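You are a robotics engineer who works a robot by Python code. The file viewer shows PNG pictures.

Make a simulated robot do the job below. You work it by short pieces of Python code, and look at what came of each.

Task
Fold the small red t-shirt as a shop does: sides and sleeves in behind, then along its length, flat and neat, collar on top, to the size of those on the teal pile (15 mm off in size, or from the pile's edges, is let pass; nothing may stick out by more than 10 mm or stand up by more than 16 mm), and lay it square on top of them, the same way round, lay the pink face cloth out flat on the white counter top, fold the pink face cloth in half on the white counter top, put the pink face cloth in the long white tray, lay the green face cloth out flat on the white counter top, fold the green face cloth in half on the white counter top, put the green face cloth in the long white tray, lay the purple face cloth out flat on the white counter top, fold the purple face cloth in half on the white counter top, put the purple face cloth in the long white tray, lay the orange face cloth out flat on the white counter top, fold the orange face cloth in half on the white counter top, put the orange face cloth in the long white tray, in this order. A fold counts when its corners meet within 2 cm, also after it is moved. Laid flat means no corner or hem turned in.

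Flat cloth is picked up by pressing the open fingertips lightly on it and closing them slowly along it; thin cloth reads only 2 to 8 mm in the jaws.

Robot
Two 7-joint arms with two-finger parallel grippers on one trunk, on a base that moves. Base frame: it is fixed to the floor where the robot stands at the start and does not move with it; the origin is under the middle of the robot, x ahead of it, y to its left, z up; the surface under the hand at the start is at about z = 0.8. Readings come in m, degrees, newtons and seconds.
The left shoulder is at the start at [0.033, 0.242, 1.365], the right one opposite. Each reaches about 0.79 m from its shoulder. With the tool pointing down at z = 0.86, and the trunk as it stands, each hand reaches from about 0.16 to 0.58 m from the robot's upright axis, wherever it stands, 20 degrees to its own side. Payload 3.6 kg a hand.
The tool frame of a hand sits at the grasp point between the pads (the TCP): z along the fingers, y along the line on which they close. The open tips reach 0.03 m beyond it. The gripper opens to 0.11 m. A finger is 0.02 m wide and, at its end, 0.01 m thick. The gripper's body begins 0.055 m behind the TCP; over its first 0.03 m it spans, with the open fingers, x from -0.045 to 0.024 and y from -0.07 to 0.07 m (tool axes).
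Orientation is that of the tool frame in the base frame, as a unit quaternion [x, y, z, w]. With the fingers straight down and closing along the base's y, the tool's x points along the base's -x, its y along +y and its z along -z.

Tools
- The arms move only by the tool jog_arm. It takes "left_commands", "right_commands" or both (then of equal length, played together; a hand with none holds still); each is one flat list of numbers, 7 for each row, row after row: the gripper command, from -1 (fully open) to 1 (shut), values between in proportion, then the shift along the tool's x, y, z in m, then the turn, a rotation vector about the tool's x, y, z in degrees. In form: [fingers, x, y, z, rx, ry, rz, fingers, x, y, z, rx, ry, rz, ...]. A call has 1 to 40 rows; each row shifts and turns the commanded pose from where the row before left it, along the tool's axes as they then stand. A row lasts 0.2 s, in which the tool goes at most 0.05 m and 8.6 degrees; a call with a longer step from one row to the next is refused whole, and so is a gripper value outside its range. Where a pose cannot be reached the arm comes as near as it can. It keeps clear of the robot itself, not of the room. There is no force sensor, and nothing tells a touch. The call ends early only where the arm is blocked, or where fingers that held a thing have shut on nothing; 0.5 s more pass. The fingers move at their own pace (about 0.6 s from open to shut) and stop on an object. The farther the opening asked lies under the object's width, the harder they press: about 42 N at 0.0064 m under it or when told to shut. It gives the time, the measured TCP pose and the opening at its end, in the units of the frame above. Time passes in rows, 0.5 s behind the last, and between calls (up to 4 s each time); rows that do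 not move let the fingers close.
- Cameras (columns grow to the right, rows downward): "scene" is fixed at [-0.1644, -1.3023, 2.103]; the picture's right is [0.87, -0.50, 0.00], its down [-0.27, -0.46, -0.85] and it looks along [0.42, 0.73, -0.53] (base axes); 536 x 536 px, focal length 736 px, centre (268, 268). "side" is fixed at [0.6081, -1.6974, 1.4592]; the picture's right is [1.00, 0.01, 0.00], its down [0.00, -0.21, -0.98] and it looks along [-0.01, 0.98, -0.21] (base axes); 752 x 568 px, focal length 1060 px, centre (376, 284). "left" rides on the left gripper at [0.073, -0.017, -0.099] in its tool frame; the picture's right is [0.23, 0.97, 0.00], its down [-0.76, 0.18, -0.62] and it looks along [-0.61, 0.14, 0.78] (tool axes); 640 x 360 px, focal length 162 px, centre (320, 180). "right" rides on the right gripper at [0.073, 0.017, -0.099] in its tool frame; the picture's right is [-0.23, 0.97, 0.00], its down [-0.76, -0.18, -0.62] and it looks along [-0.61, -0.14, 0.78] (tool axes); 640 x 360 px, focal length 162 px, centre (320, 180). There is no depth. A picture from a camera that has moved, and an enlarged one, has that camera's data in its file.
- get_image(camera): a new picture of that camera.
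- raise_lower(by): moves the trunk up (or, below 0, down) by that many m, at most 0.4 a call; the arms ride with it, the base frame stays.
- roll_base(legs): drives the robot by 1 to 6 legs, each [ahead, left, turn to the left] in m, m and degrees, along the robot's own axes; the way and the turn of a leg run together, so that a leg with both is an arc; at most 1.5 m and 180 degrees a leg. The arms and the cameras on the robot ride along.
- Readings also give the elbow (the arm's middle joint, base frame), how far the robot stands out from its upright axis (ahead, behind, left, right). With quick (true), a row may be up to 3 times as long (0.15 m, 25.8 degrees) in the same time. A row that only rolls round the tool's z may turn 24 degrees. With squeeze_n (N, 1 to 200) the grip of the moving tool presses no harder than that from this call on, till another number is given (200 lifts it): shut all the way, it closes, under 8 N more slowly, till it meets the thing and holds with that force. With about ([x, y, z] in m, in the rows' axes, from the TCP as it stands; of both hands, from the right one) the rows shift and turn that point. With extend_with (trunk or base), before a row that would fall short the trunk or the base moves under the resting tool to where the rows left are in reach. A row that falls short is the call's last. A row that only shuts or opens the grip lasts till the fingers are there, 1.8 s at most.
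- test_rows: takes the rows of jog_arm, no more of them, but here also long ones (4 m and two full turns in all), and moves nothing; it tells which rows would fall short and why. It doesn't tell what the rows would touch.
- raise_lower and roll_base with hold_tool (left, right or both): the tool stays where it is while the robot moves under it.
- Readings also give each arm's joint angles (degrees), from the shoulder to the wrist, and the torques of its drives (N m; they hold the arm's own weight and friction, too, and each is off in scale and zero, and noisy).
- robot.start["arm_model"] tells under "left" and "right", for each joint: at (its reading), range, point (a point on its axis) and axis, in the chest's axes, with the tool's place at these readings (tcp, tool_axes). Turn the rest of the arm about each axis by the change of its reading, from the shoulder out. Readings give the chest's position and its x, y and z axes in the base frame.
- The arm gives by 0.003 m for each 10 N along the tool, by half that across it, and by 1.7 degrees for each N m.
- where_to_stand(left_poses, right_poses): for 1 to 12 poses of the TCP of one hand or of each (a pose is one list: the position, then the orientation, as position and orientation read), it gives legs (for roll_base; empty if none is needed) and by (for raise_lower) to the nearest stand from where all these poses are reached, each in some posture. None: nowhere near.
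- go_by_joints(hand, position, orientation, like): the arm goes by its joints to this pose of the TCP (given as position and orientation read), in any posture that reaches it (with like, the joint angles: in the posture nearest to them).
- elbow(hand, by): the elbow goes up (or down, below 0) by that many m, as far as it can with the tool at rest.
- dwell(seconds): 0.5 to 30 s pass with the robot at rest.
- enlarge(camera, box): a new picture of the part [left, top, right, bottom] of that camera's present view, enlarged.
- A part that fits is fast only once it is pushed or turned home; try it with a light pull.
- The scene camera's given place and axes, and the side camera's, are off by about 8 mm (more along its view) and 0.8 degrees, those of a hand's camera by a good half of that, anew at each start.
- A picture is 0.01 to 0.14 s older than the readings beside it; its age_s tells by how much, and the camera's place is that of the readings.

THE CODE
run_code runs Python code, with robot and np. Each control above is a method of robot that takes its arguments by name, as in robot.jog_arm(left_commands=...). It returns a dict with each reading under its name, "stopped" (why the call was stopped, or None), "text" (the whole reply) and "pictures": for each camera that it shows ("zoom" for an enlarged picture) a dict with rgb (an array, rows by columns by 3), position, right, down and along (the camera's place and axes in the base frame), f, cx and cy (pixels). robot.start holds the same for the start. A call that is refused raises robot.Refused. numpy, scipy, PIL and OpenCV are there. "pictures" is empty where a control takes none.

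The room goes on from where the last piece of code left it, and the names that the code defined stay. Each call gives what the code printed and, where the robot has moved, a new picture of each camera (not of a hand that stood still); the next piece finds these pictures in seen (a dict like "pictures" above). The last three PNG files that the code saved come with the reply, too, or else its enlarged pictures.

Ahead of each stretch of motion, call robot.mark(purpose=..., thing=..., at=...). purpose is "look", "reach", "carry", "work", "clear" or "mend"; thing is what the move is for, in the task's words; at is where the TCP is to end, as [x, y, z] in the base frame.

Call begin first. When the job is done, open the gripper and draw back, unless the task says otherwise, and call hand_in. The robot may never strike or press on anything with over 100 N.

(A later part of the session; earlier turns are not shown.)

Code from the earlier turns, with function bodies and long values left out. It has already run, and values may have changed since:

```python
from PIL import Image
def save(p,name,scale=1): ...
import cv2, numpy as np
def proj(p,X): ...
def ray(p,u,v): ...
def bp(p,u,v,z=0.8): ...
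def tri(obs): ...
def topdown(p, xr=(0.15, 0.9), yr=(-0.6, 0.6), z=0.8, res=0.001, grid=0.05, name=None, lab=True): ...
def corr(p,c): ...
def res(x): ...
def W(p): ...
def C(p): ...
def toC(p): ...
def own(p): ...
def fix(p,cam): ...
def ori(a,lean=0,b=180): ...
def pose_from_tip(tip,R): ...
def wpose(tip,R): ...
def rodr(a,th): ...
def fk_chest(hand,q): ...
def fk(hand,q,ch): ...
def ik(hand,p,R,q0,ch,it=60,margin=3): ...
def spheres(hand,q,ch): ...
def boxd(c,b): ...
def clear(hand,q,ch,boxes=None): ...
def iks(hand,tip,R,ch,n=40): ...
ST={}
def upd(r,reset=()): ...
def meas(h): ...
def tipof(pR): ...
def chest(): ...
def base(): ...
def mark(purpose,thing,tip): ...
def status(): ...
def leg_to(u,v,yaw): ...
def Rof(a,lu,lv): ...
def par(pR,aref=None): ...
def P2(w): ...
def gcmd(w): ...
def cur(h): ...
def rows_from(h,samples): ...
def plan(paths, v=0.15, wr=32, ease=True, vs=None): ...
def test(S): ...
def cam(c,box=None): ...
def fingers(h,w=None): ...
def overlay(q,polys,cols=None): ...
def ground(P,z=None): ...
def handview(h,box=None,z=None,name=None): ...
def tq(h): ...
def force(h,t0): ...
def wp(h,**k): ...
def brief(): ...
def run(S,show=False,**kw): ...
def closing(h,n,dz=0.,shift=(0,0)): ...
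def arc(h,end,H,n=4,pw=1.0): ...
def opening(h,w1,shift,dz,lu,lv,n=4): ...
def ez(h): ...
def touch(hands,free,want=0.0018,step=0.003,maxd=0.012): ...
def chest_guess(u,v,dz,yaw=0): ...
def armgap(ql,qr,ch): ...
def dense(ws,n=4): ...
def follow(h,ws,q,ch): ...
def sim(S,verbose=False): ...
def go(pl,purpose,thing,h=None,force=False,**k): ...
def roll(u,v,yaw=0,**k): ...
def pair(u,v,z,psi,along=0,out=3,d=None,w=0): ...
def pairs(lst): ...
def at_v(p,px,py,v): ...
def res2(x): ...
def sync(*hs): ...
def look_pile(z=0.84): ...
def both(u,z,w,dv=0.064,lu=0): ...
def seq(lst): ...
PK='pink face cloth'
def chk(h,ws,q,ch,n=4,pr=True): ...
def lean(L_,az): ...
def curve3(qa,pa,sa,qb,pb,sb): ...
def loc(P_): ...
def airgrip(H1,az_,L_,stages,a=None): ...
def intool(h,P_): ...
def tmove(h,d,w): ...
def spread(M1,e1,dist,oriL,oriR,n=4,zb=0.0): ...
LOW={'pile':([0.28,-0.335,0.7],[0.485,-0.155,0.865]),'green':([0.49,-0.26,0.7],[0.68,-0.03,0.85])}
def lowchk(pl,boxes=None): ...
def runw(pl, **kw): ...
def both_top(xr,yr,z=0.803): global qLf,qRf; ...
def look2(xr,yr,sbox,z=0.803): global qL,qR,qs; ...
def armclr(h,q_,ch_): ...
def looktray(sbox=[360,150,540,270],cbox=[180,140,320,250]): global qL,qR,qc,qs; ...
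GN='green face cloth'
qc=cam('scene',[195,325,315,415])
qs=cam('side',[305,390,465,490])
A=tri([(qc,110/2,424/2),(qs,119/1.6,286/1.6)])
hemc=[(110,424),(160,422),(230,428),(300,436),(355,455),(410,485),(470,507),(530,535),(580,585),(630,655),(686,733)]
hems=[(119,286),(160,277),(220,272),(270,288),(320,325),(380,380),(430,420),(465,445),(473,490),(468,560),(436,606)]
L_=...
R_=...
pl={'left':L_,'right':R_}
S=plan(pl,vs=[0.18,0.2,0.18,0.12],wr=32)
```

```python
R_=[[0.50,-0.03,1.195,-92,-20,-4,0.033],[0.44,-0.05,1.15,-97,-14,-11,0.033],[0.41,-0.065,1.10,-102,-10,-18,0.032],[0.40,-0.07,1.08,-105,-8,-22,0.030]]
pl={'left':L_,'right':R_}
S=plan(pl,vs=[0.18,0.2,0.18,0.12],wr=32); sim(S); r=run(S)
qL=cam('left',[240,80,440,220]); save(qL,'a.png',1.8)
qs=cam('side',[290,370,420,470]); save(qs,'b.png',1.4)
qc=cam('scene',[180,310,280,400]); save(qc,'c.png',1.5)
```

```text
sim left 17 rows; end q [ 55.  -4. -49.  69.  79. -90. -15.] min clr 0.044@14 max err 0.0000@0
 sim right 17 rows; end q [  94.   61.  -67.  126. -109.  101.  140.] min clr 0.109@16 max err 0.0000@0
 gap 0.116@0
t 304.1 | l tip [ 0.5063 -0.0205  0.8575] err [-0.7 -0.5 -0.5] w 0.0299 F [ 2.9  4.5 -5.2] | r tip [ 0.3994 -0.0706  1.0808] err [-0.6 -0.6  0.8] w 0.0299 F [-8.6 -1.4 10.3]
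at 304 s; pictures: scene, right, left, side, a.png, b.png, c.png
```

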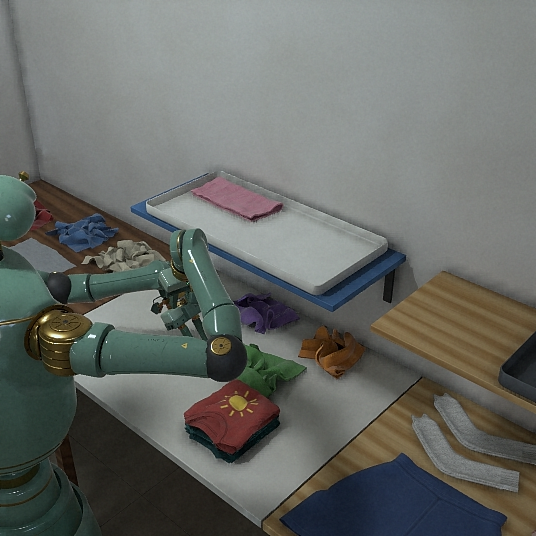

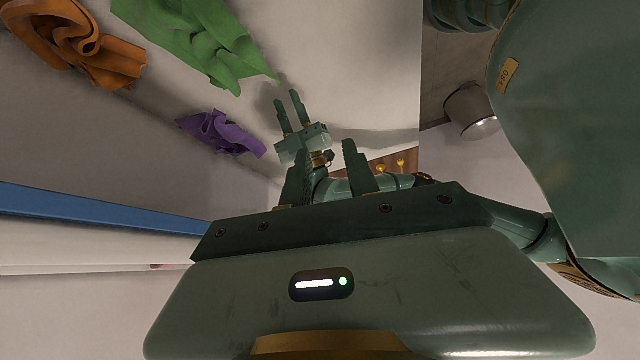

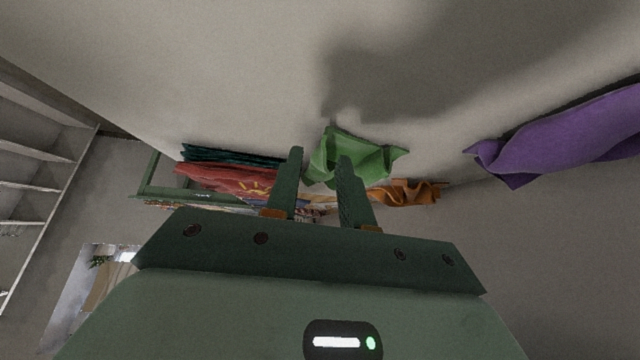

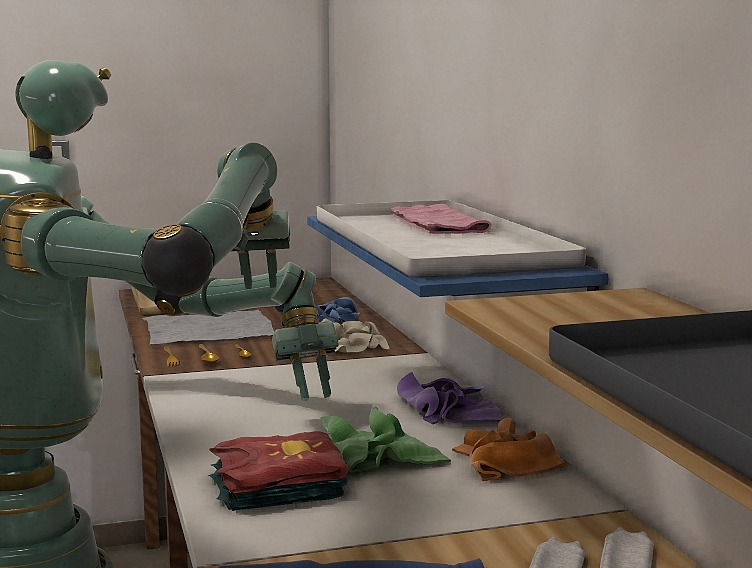

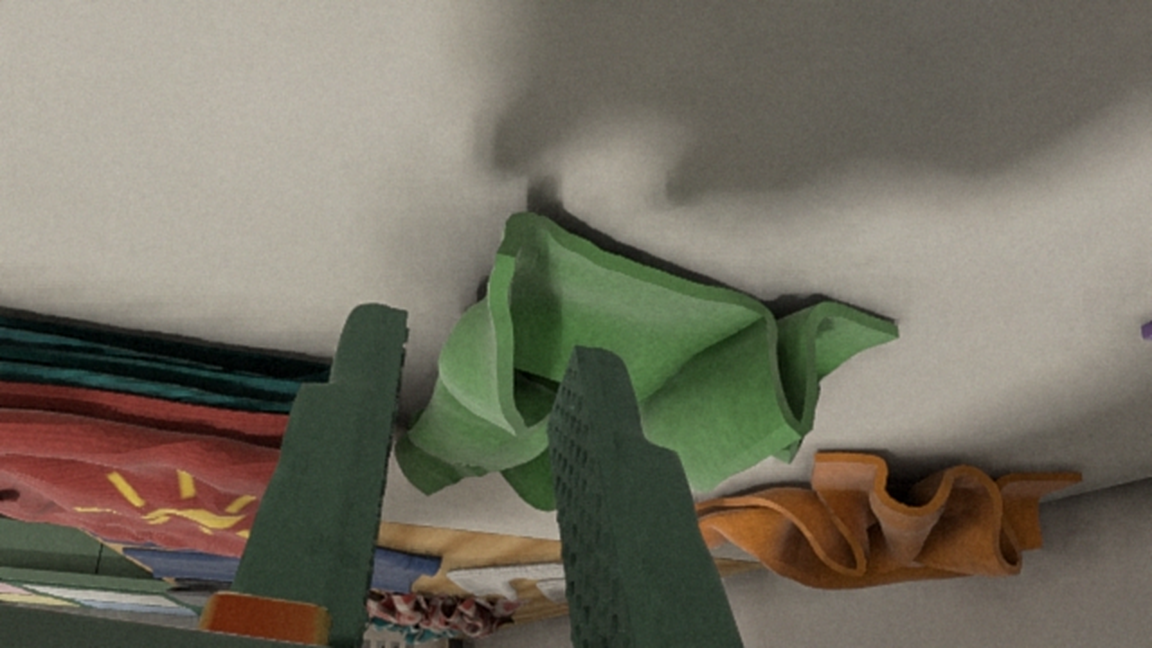

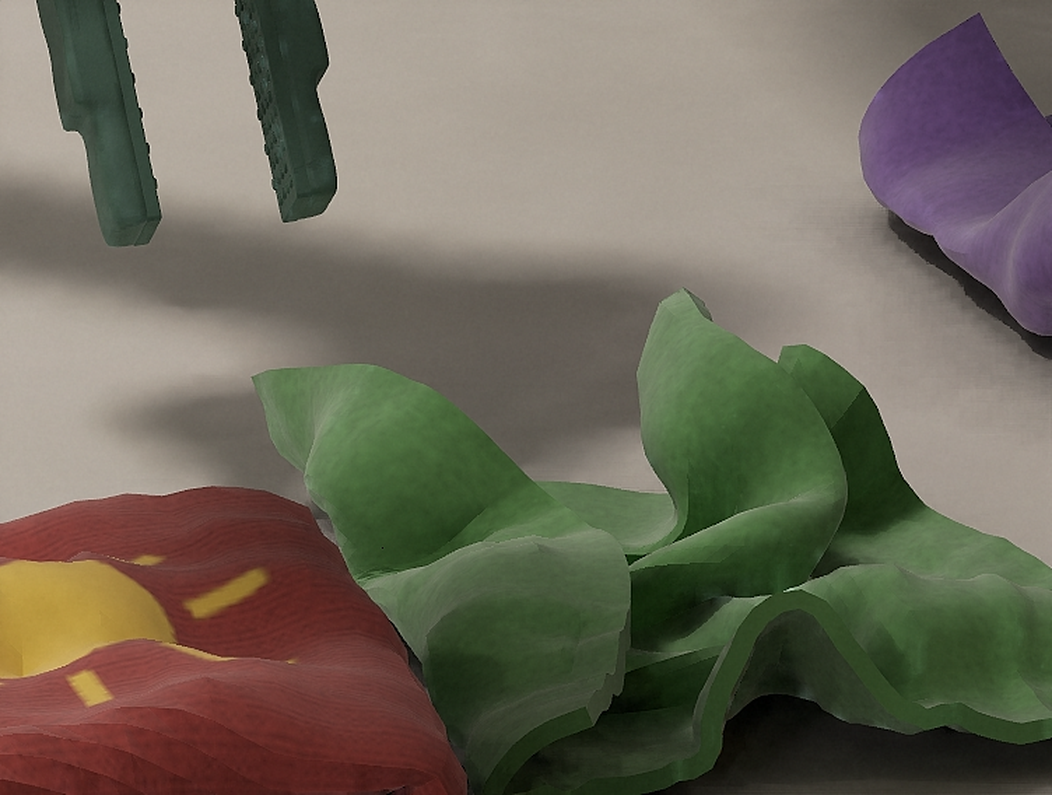

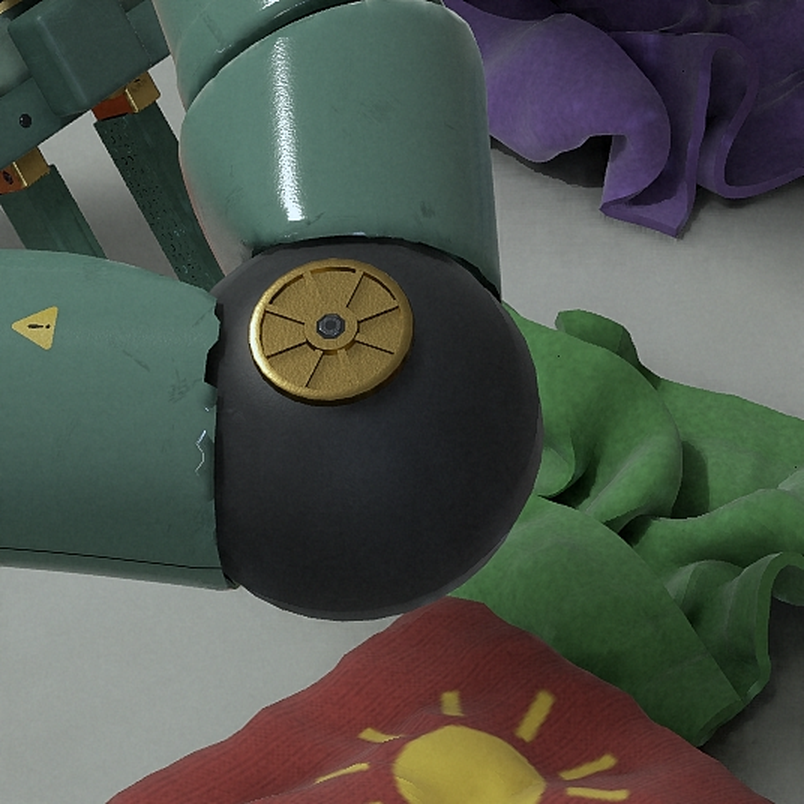

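```python
A2=tri([(qL,505/1.8,260/1.8),(qs,254/1.4,378/1.4)]); print(A2, at_v(qL,505/1.8,260/1.8,-0.032))
print('fold bottom',bp(qL,520/1.8,215/1.8,0.802),'lower edge',bp(qL,650/1.8,270/1.8,0.803),bp(qL,765/1.8,310/1.8,0.803))
print('hem top',at_v(qL,515/1.8,430/1.8,-0.078),at_v(qL,503/1.8,340/1.8,-0.052))
print('B?',bp(qL,896/1.8,330/1.8,0.802))
```

```text
(array([ 0.5112, -0.0323,  0.8242]), [np.float64(0.0022), np.float64(0.0022)]) [ 0.513  -0.032   0.8253]
fold bottom [ 0.5189 -0.0474  0.802 ] lower edge [ 0.5589 -0.0592  0.803 ] [ 0.5994 -0.0688  0.803 ]
hem top [ 0.5281 -0.078   0.848 ] [ 0.5178 -0.052   0.8347]
B? [ 0.6432 -0.0685  0.802 ]
at 304 s; pictures: none, as the robot has not moved
```

```python
L_=[[0.513,-0.032,0.842,90,-2,35,0.029],[0.514,-0.051,0.8155,90,-2,35,0.026]]
S=plan({'left':L_},vs=[0.06,0.05]); sim(S); mark('reach',GN,L_[-1][:3]); r=run(S)
qL=cam('left',[260,100,400,200]); save(qL,'a.png',1.3)
qs=cam('side',[290,380,380,450]); save(qs,'b.png',1.2)
```

```text
sim left 7 rows; end q [ 57. -11. -52.  52.  78. -79. -26.] min clr 0.050@0 max err 0.0000@0
 gap 0.184@0
t 305.8 | l tip [ 0.5134 -0.0521  0.8154] err [-0.6 -1.1 -0.1] w 0.0270 F [ 4.8  2.2 -7.6] | r tip [ 0.3995 -0.0706  1.0809] err [-0.5 -0.6  0.9] w 0.0299 F [-7.8  0.6 10.4]
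at 306 s; pictures: scene, left, side, a.png, b.png
```

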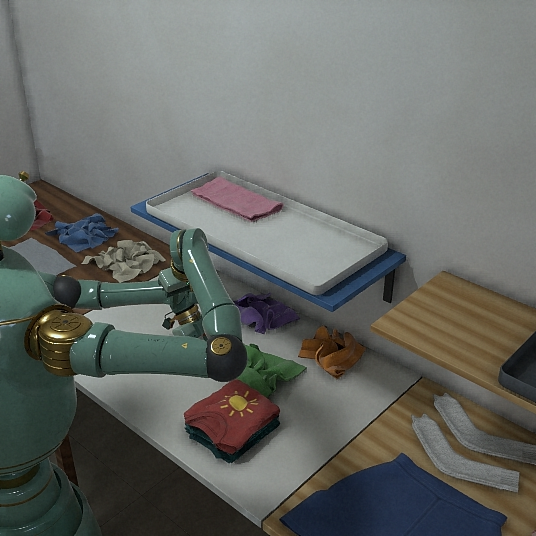

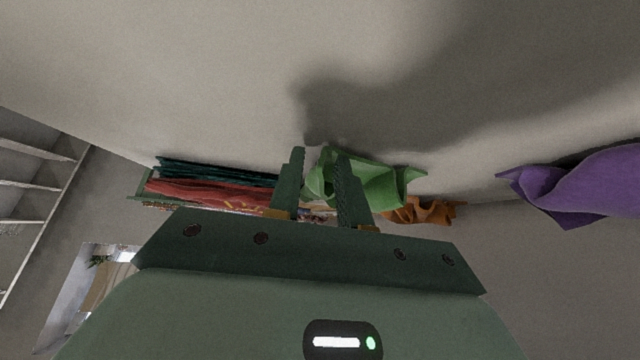

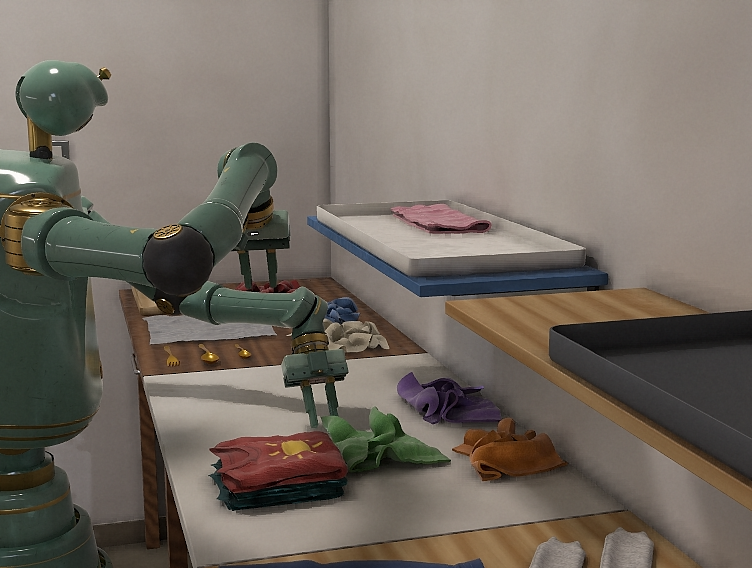

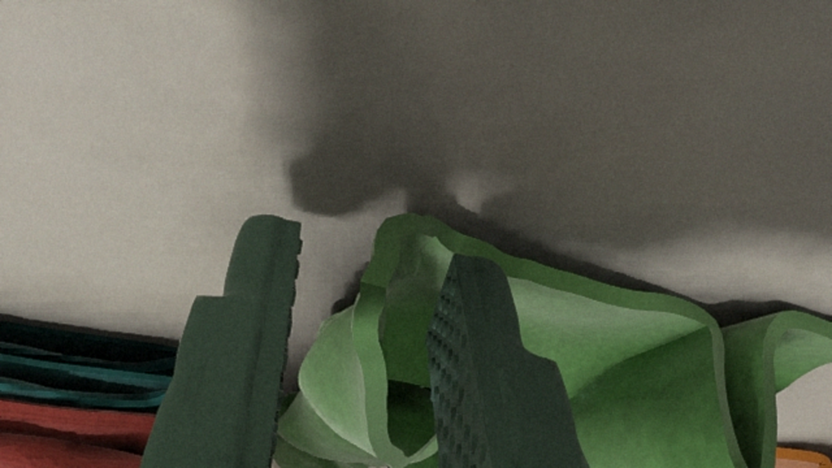

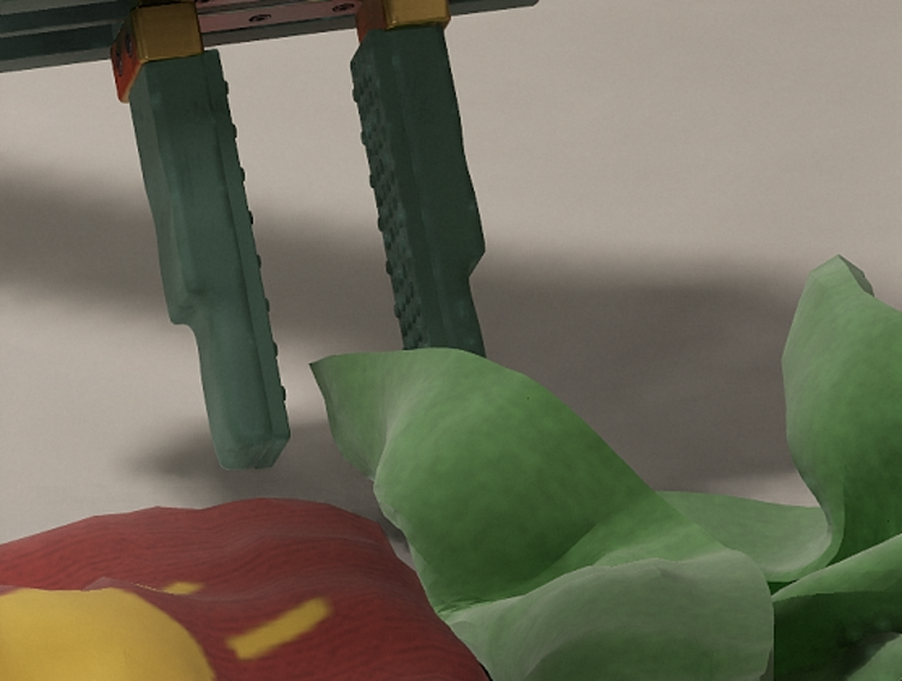

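```python
r=run({'left':closing('left',2)},squeeze_n=20)
assert ST['left_width']>0.0015
L_=[[0.512,-0.025,0.835,90,-4,33,0],[0.508,0.035,0.88,90,-8,28,0],[0.49,0.115,0.975,90,-10,20,0],[0.46,0.18,1.10,90,-8,12,0],[0.45,0.20,1.185,90,-5,8,0]]
S=plan({'left':L_},v=0.16); sim(S); test(S); mark('carry',GN,L_[-1][:3]); r=run(S)
robot.dwell(seconds=1.0)
qs=cam('side',[170,170,350,400]); save(qs,'b.png',1.4)
qL=cam('left',[240,30,420,170]); save(qL,'a.png',1.5)
qR=cam('right'); save(qR,'c.png',1.6)
```

```text
t 308.1 | l tip [ 0.5131 -0.0518  0.8156] err [-0.9 -0.8  0.1] w 0.0029 F [ 4.1  3.5 -6.3] | r tip [ 0.3994 -0.0705  1.0809] err [-0.6 -0.5  0.9] w 0.0299 F [-8.  -0.3 10.1]
 sim left 17 rows; end q [ 110.   27.  -67.   96.  155. -138.   36.] min clr 0.027@8 max err 0.0000@0
 gap 0.186@1
 test: every row is in reach
t 312.1 | l tip [0.4489 0.1992 1.1854] err [-1.1 -0.8  0.4] w 0.0029 F [-8.8  2.4 -4.3] | r tip [ 0.3994 -0.0702  1.0803] err [-0.6 -0.2  0.3] w 0.0299 F [-7.3  1.4 10.1]
at 314 s; pictures: scene, left, side, b.png, a.png, c.png
```

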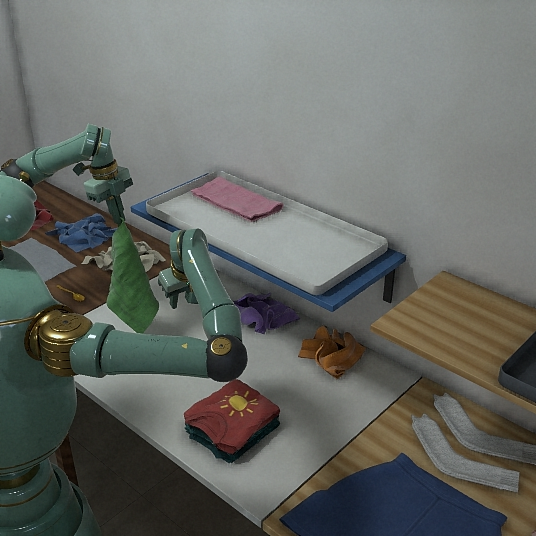

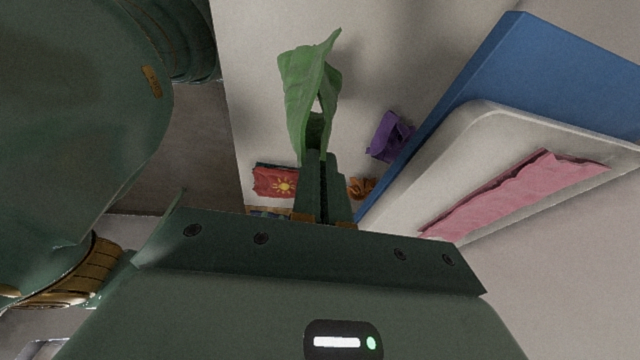

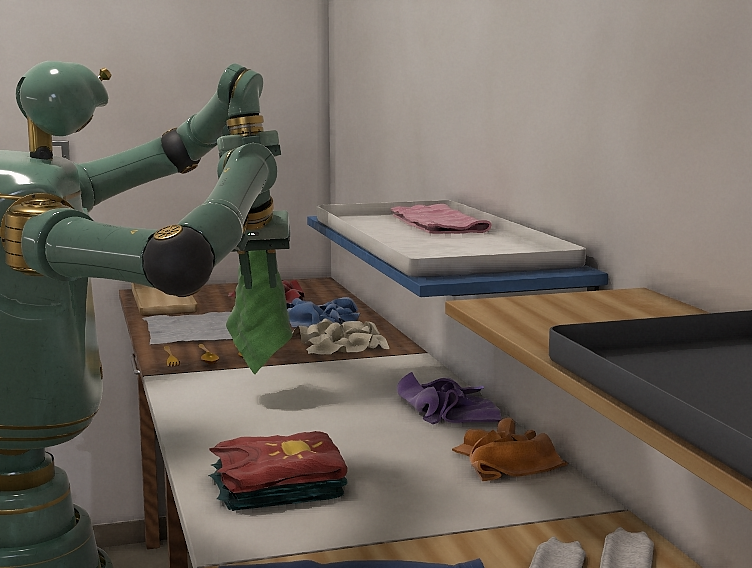

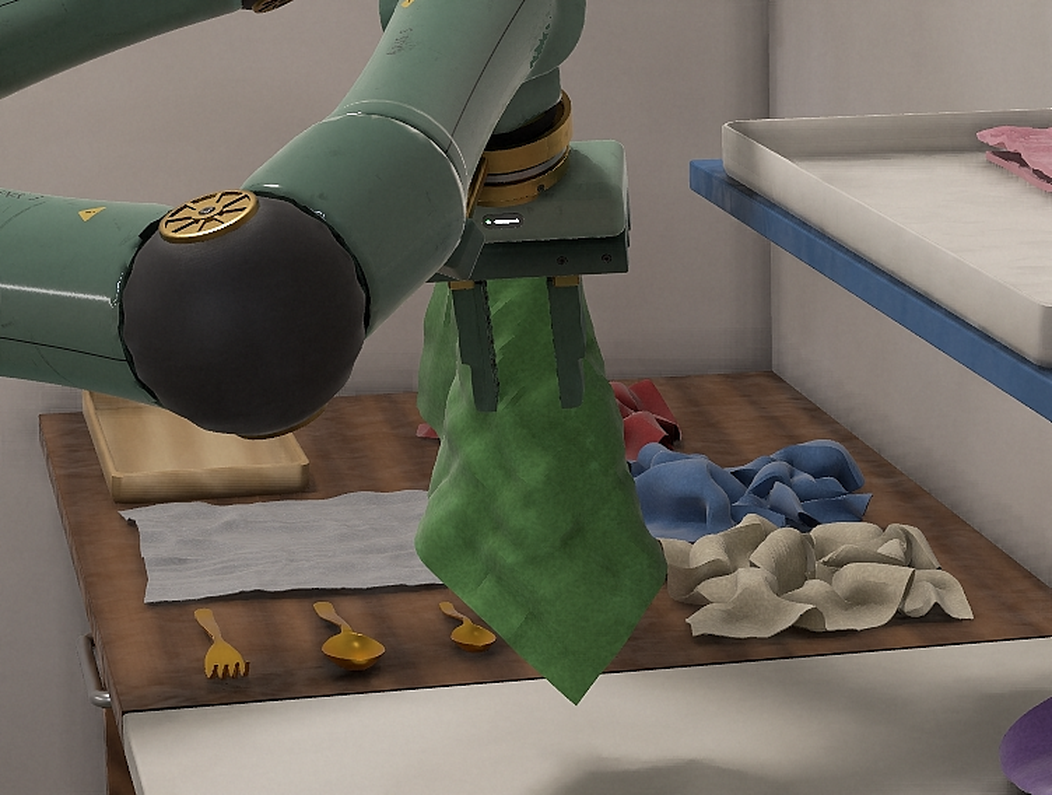

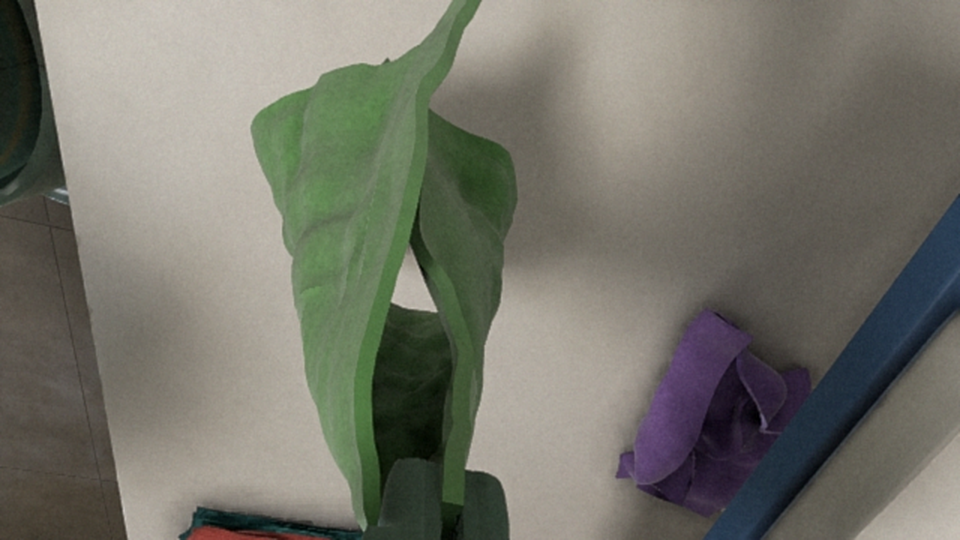

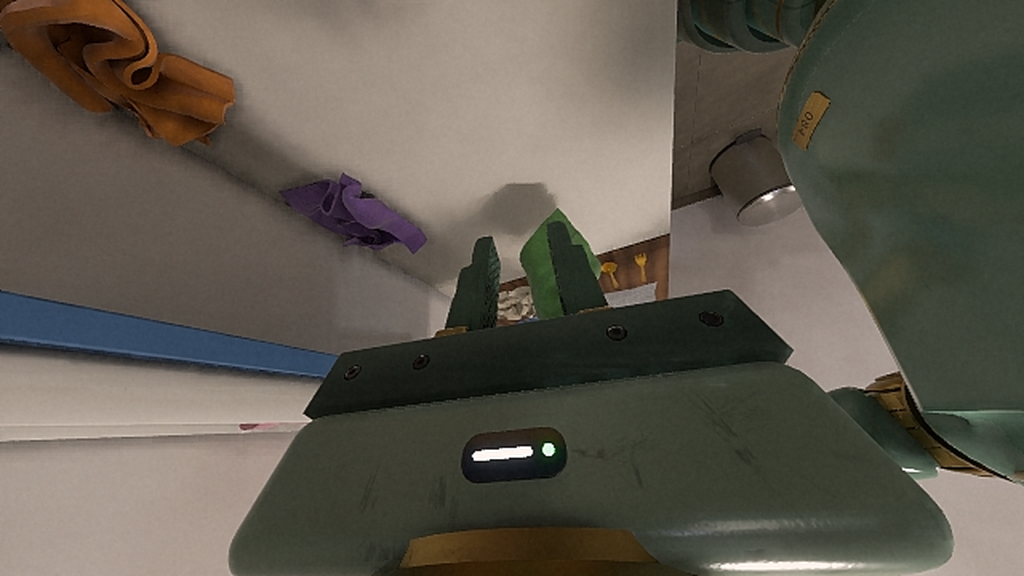

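```python
qL=cam('left',[270,0,390,130]); save(qL,'a.png',1.5)
qc=cam('scene',[80,200,190,345]); save(qc,'b.png',1.7)
ch=chest(); qL0=np.array(ST['left_joint angles']); qR0=np.array(ST['right_joint angles'])
for tgt in [(0.49,0.14),(0.50,0.10),(0.49,0.2)]:
    for a_ in (215,235):
        Q_,E_=follow('left',dense([list(cur('left')),[*tgt,1.185,a_,-3,10,0]],8),qL0,ch); print(tgt,a_,np.round(Q_[-1]),E_.max().round(4),round(float(clear('left',Q_[-1],ch)),3))
```

```text
(0.49, 0.14) 215 [ 130.   17.  -99.   78.  155. -105.  129.] 0.0 0.111
(0.49, 0.14) 235 [ 134.   16. -105.   78.  158. -101.  145.] 0.0 0.106
(0.5, 0.1) 215 [ 129.    9.  -99.   69.  156. -105.  128.] 0.0 0.108
(0.5, 0.1) 235 [ 133.    8. -104.   69.  159. -102.  145.] 0.0 0.104
(0.49, 0.2) 215 [ 131.   26.  -99.   84.  155. -107.  127.] 0.0 0.111
(0.49, 0.2) 235 [ 134.   25. -105.   84.  157. -103.  143.] 0.0 0.106
at 319 s; pictures: a.png, b.png
```

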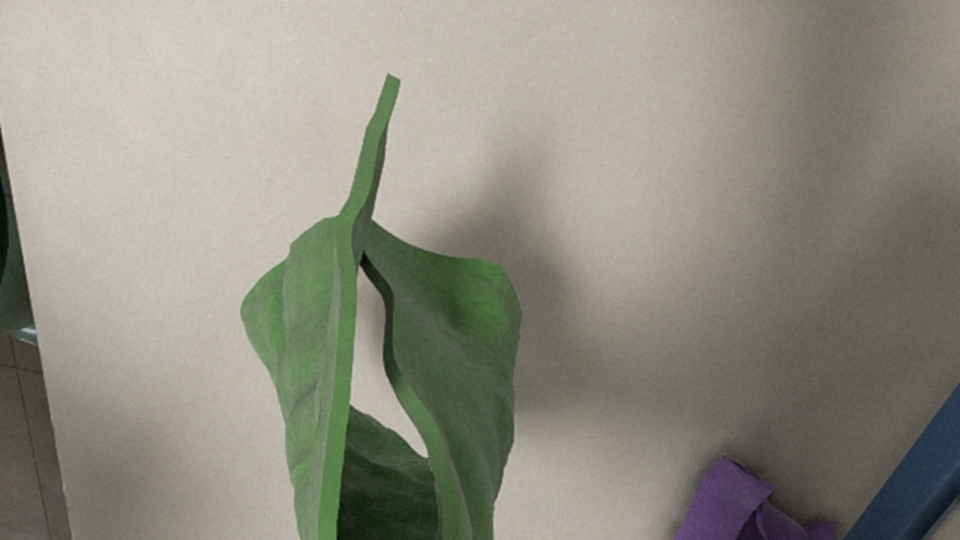

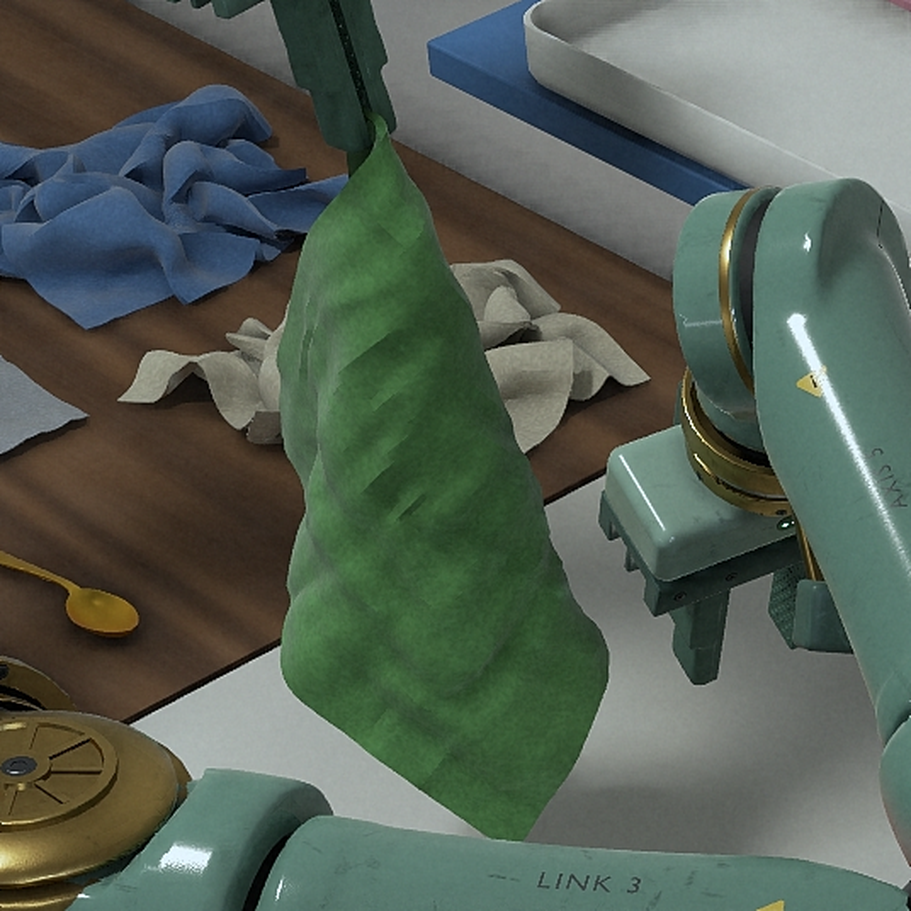

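```python
def on_sphere(q_,px,py,c,rad):
    o=np.array(q_['position'],float); p1=bp(q_,px,py,0.8); d_=p1-o; d_/=np.linalg.norm(d_)
    b_=d_@(o-c); t=-b_+np.sqrt(b_*b_-((o-c)@(o-c)-rad*rad)); return o+t*d_
print(qL['position'])
tipL=np.array(cur('left')[:3]); Dg=on_sphere(qL,394/1.5,77/1.5,tipL,0.225); print(Dg,Dg-tipL,np.degrees(np.arctan2(*(Dg-tipL)[1::-1])))
def rot2(p_,deg): c_,s_=np.cos(np.radians(deg)),np.sin(np.radians(deg)); return np.array([c_*p_[0]-s_*p_[1],s_*p_[0]+c_*p_[1]])
turn=150; T1=np.array([0.47,0.20,1.18])
D1=T1+np.array([*rot2((Dg-tipL)[:2],turn),(Dg-tipL)[2]]); print('D after',D1)
azR=-125
L_=[[*(tipL+(T1-tipL)*t),90+turn*t,*rot2([-5,8],turn*t),0] for t in (0.25,0.5,0.75,1)]
pre=D1+np.array([0.04*np.cos(np.radians(azR)),0.04*np.sin(np.radians(azR)),0.04])
r0=np.array(cur('right')); r1=np.array([*pre,azR,*lean(52,azR),0.028])
R_=[r0+(r1-r0)*t for t in (0.15,0.4,0.7,1)]
pl={'left':L_,'right':R_}
S=plan(pl,v=0.15,wr=45); sim(S); test(S); print(np.round(r1,3))
```

```text
[0.4225 0.2906 1.2968]
[0.4292 0.2773 0.9747] [-0.0208  0.0773 -0.2103] 105.04011979897868
D after [0.4493 0.1226 0.9697]
 sim left 21 rows; end q [ 130.   16.  -98.   81.  162. -130.  170.] min clr 0.098@20 max err 0.0070@20
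 sim right 21 rows; end q [  46.   32.  -43.  135. -160.   91.  170.] min clr 0.109@0 max err 0.0000@0
 gap 0.155@17
 test: every row is in reach
[   0.426    0.09     1.01  -125.     -29.826  -42.596    0.028]
at 320 s; pictures: scene, side
```

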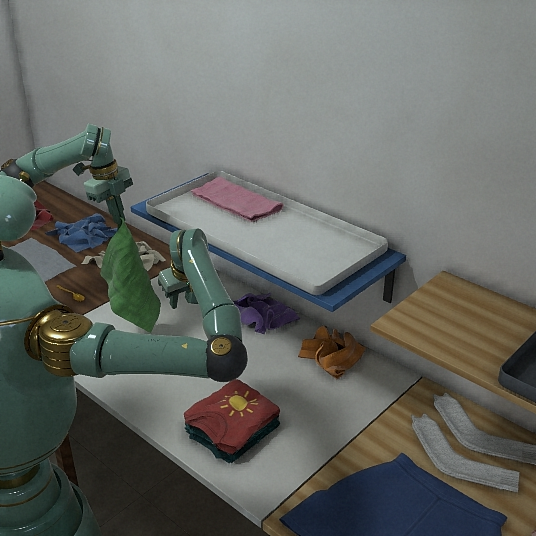

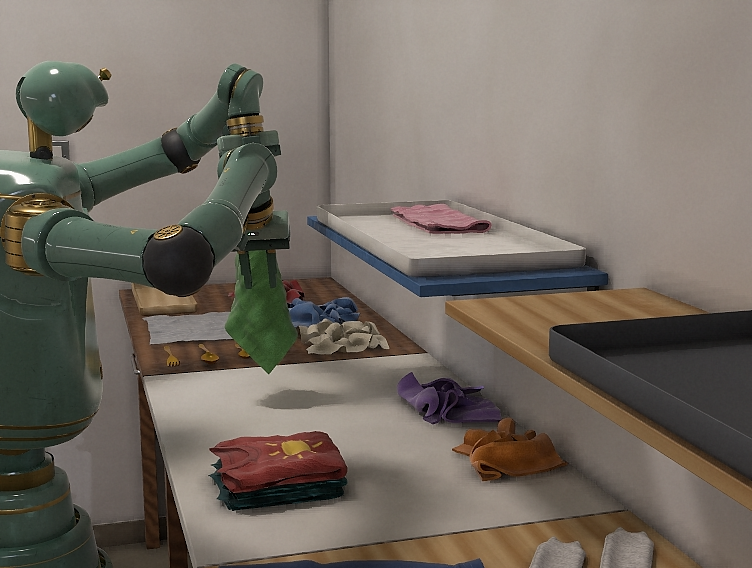

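```python
turn=138; T1=np.array([0.475,0.205,1.122]); azR=-112
D1=T1+np.array([*rot2((Dg-tipL)[:2],turn),(Dg-tipL)[2]]); print('D after',D1)
L_=[[*(tipL[:2]+(T1-tipL)[:2]*t),z_,90+turn*t,*rot2([-5,8],turn*t),0] for t,z_ in ((0.25,1.183),(0.5,1.178),(0.75,1.168),(0.96,1.145),(1,T1[2]))]
pre=D1+np.array([0.055*np.cos(np.radians(azR)),0.055*np.sin(np.radians(azR)),0.05])
r1=np.array([*pre,azR,*lean(50,azR),0.028])
R_=[r0+(r1-r0)*t for t in (0.12,0.35,0.62,0.88,1)]
pl={'left':L_,'right':R_}
S=plan(pl,v=0.12,wr=38); sim(S); test(S); lowchk(pl,{'pile':LOW['pile']})
mark('reach',GN,pre); r=run(S); upd(robot.dwell(seconds=1.0))
qL=cam('left',[260,0,400,170]); save(qL,'a.png',1.5)
qR=cam('right',[220,70,420,230]); save(qR,'b.png',1.6)
qs=cam('side',[190,210,350,420]); save(qs,'c.png',1.4)
```

```text
D after [0.4387 0.1336 0.9117]
 sim left 21 rows; end q [ 135.   15. -114.   87.  155. -108.  144.] min clr 0.051@20 max err 0.0000@0
 sim right 21 rows; end q [  59.   46.  -65.  128. -135.   61.  170.] min clr 0.105@10 max err 0.0000@0
 gap 0.160@20
 test: every row is in reach
left low clr {'pile': 0.439}
right low clr {'pile': 0.124}
t 324.9 | l tip [0.4742 0.2049 1.1224] err [-0.8 -0.1  0.4] w 0.0029 F [-15.6   1.5  -4.2] | r tip [0.4174 0.0821 0.962 ] err [-0.7 -0.5  0.2] w 0.0299 F [6.  4.8 3.1]
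at 327 s; pictures: scene, right, left, side, a.png, b.png, c.png
```

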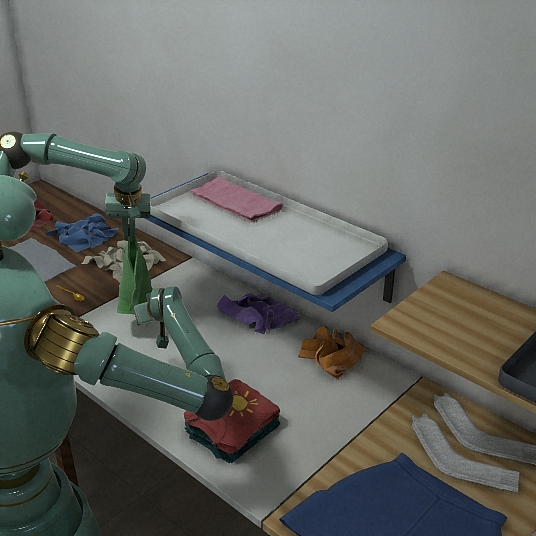

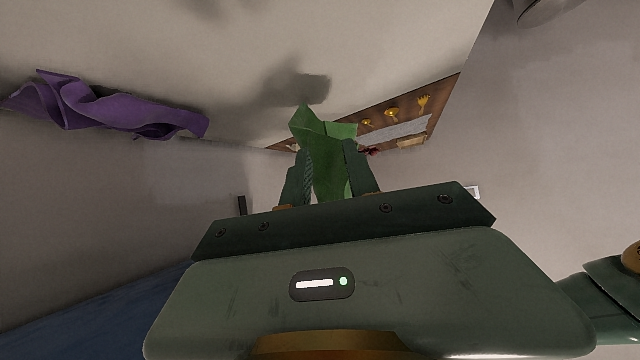

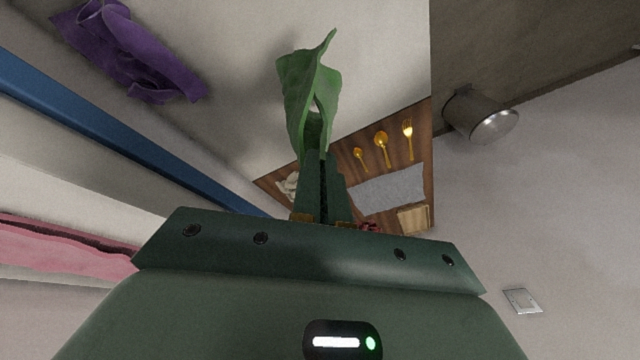

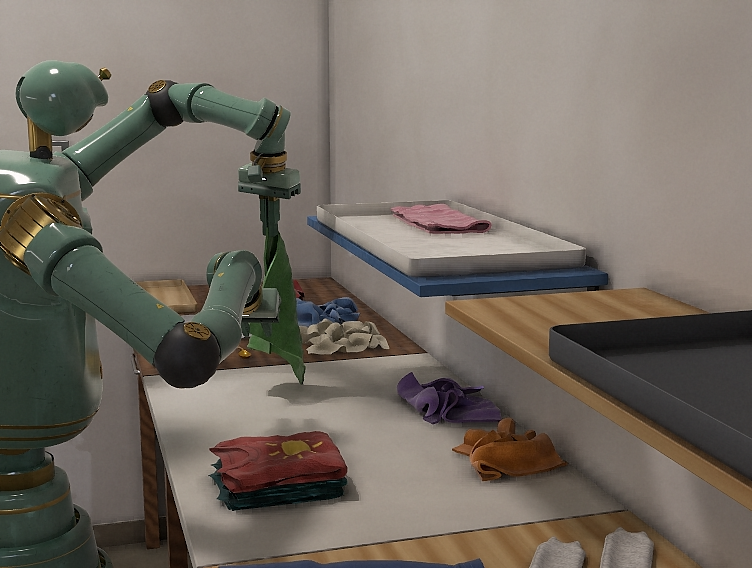

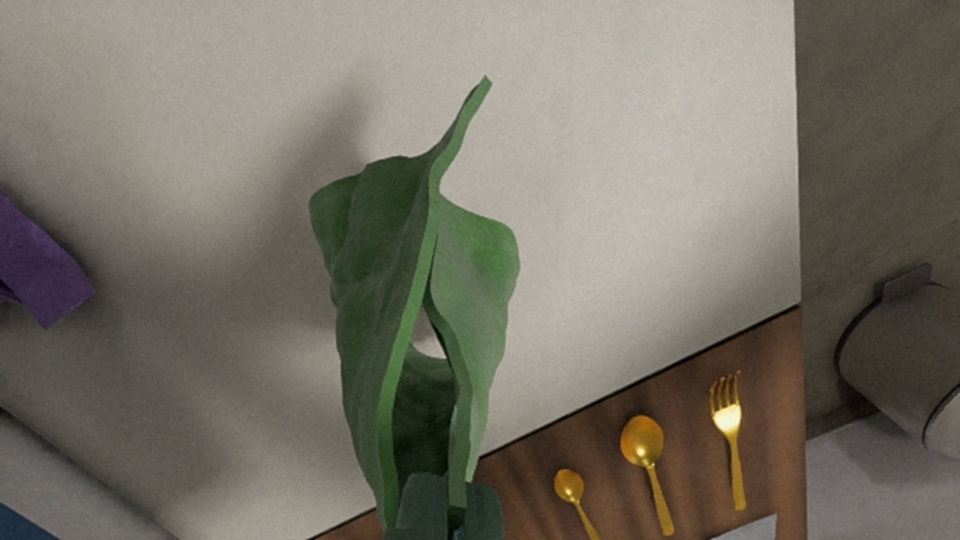

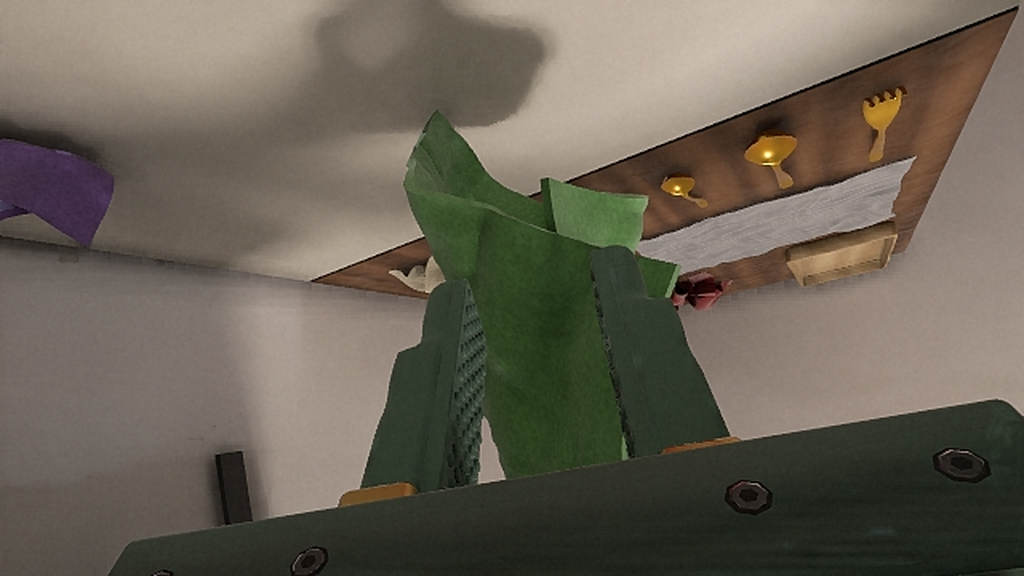

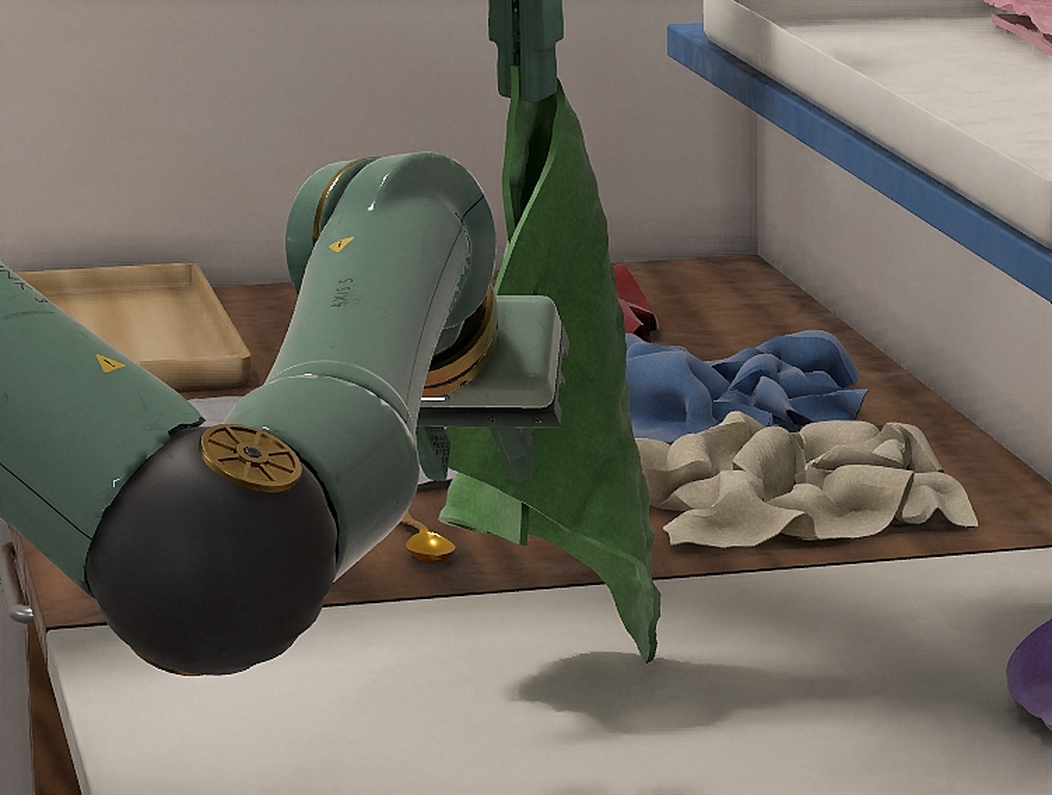

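```python
qL=cam('left',[260,0,400,170]); save(qL,'a.png',1.5)
qR=cam('right',[280,90,410,190]); save(qR,'b.png',1.8)
qc=cam('scene',[95,215,185,335]); save(qc,'c.png',1.5)
print(ST['t'])
```

```text
325.9
at 328 s; pictures: a.png, b.png, c.png
```

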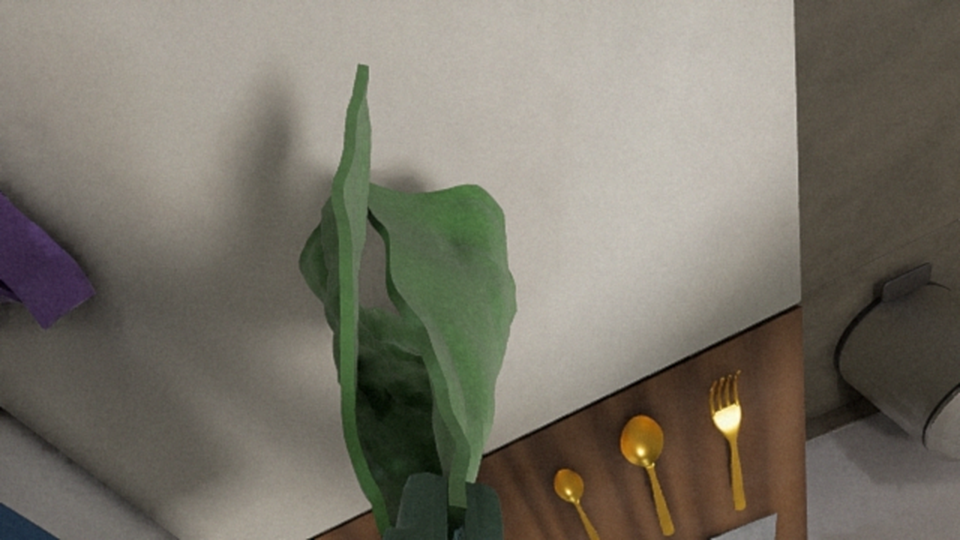

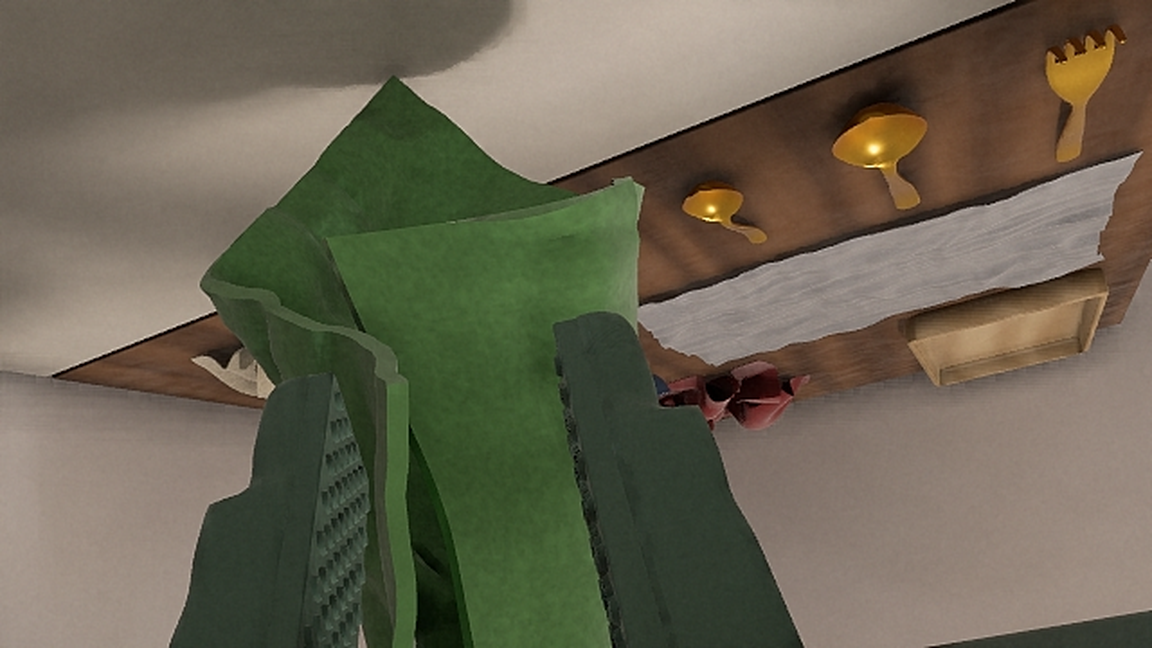

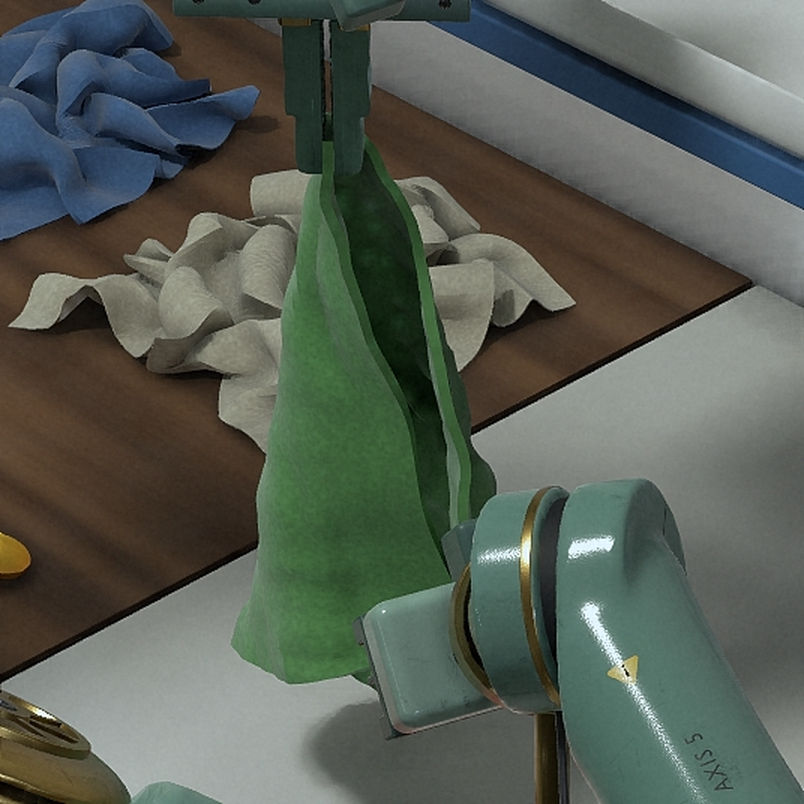

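```python
print('D',tri([(qL,364/1.5,66/1.5),(qR,398/1.8,378/1.8)]))
print('bottom',at_v(qs,648/1.4,662/1.4,0.21),at_v(qR,394/1.8,77/1.8,0.21))
```

```text
D (array([0.452 , 0.1261, 0.9454]), [np.float64(0.0028), np.float64(0.0028)])
bottom [0.5293 0.21   0.8099] [0.4788 0.21   0.8401]
at 328 s; pictures: none, as the robot has not moved
```

```python
qs=cam('side'); qR=cam('right'); qL=cam('left')
def crop(q_,box,s): 
    im_=Image.fromarray(q_['rgb']).crop(box); return im_.resize((im_.width*s,im_.height*s),Image.LANCZOS)
a_=crop(qs,(230,300,330,410),6); b_=crop(qR,(270,80,390,190),6)
im_=Image.new('RGB',(a_.width+b_.width,660)); im_.paste(a_,(0,0)); im_.paste(b_,(600,0)); im_.save('a.png')
```

```text
at 328 s; pictures: a.png
```

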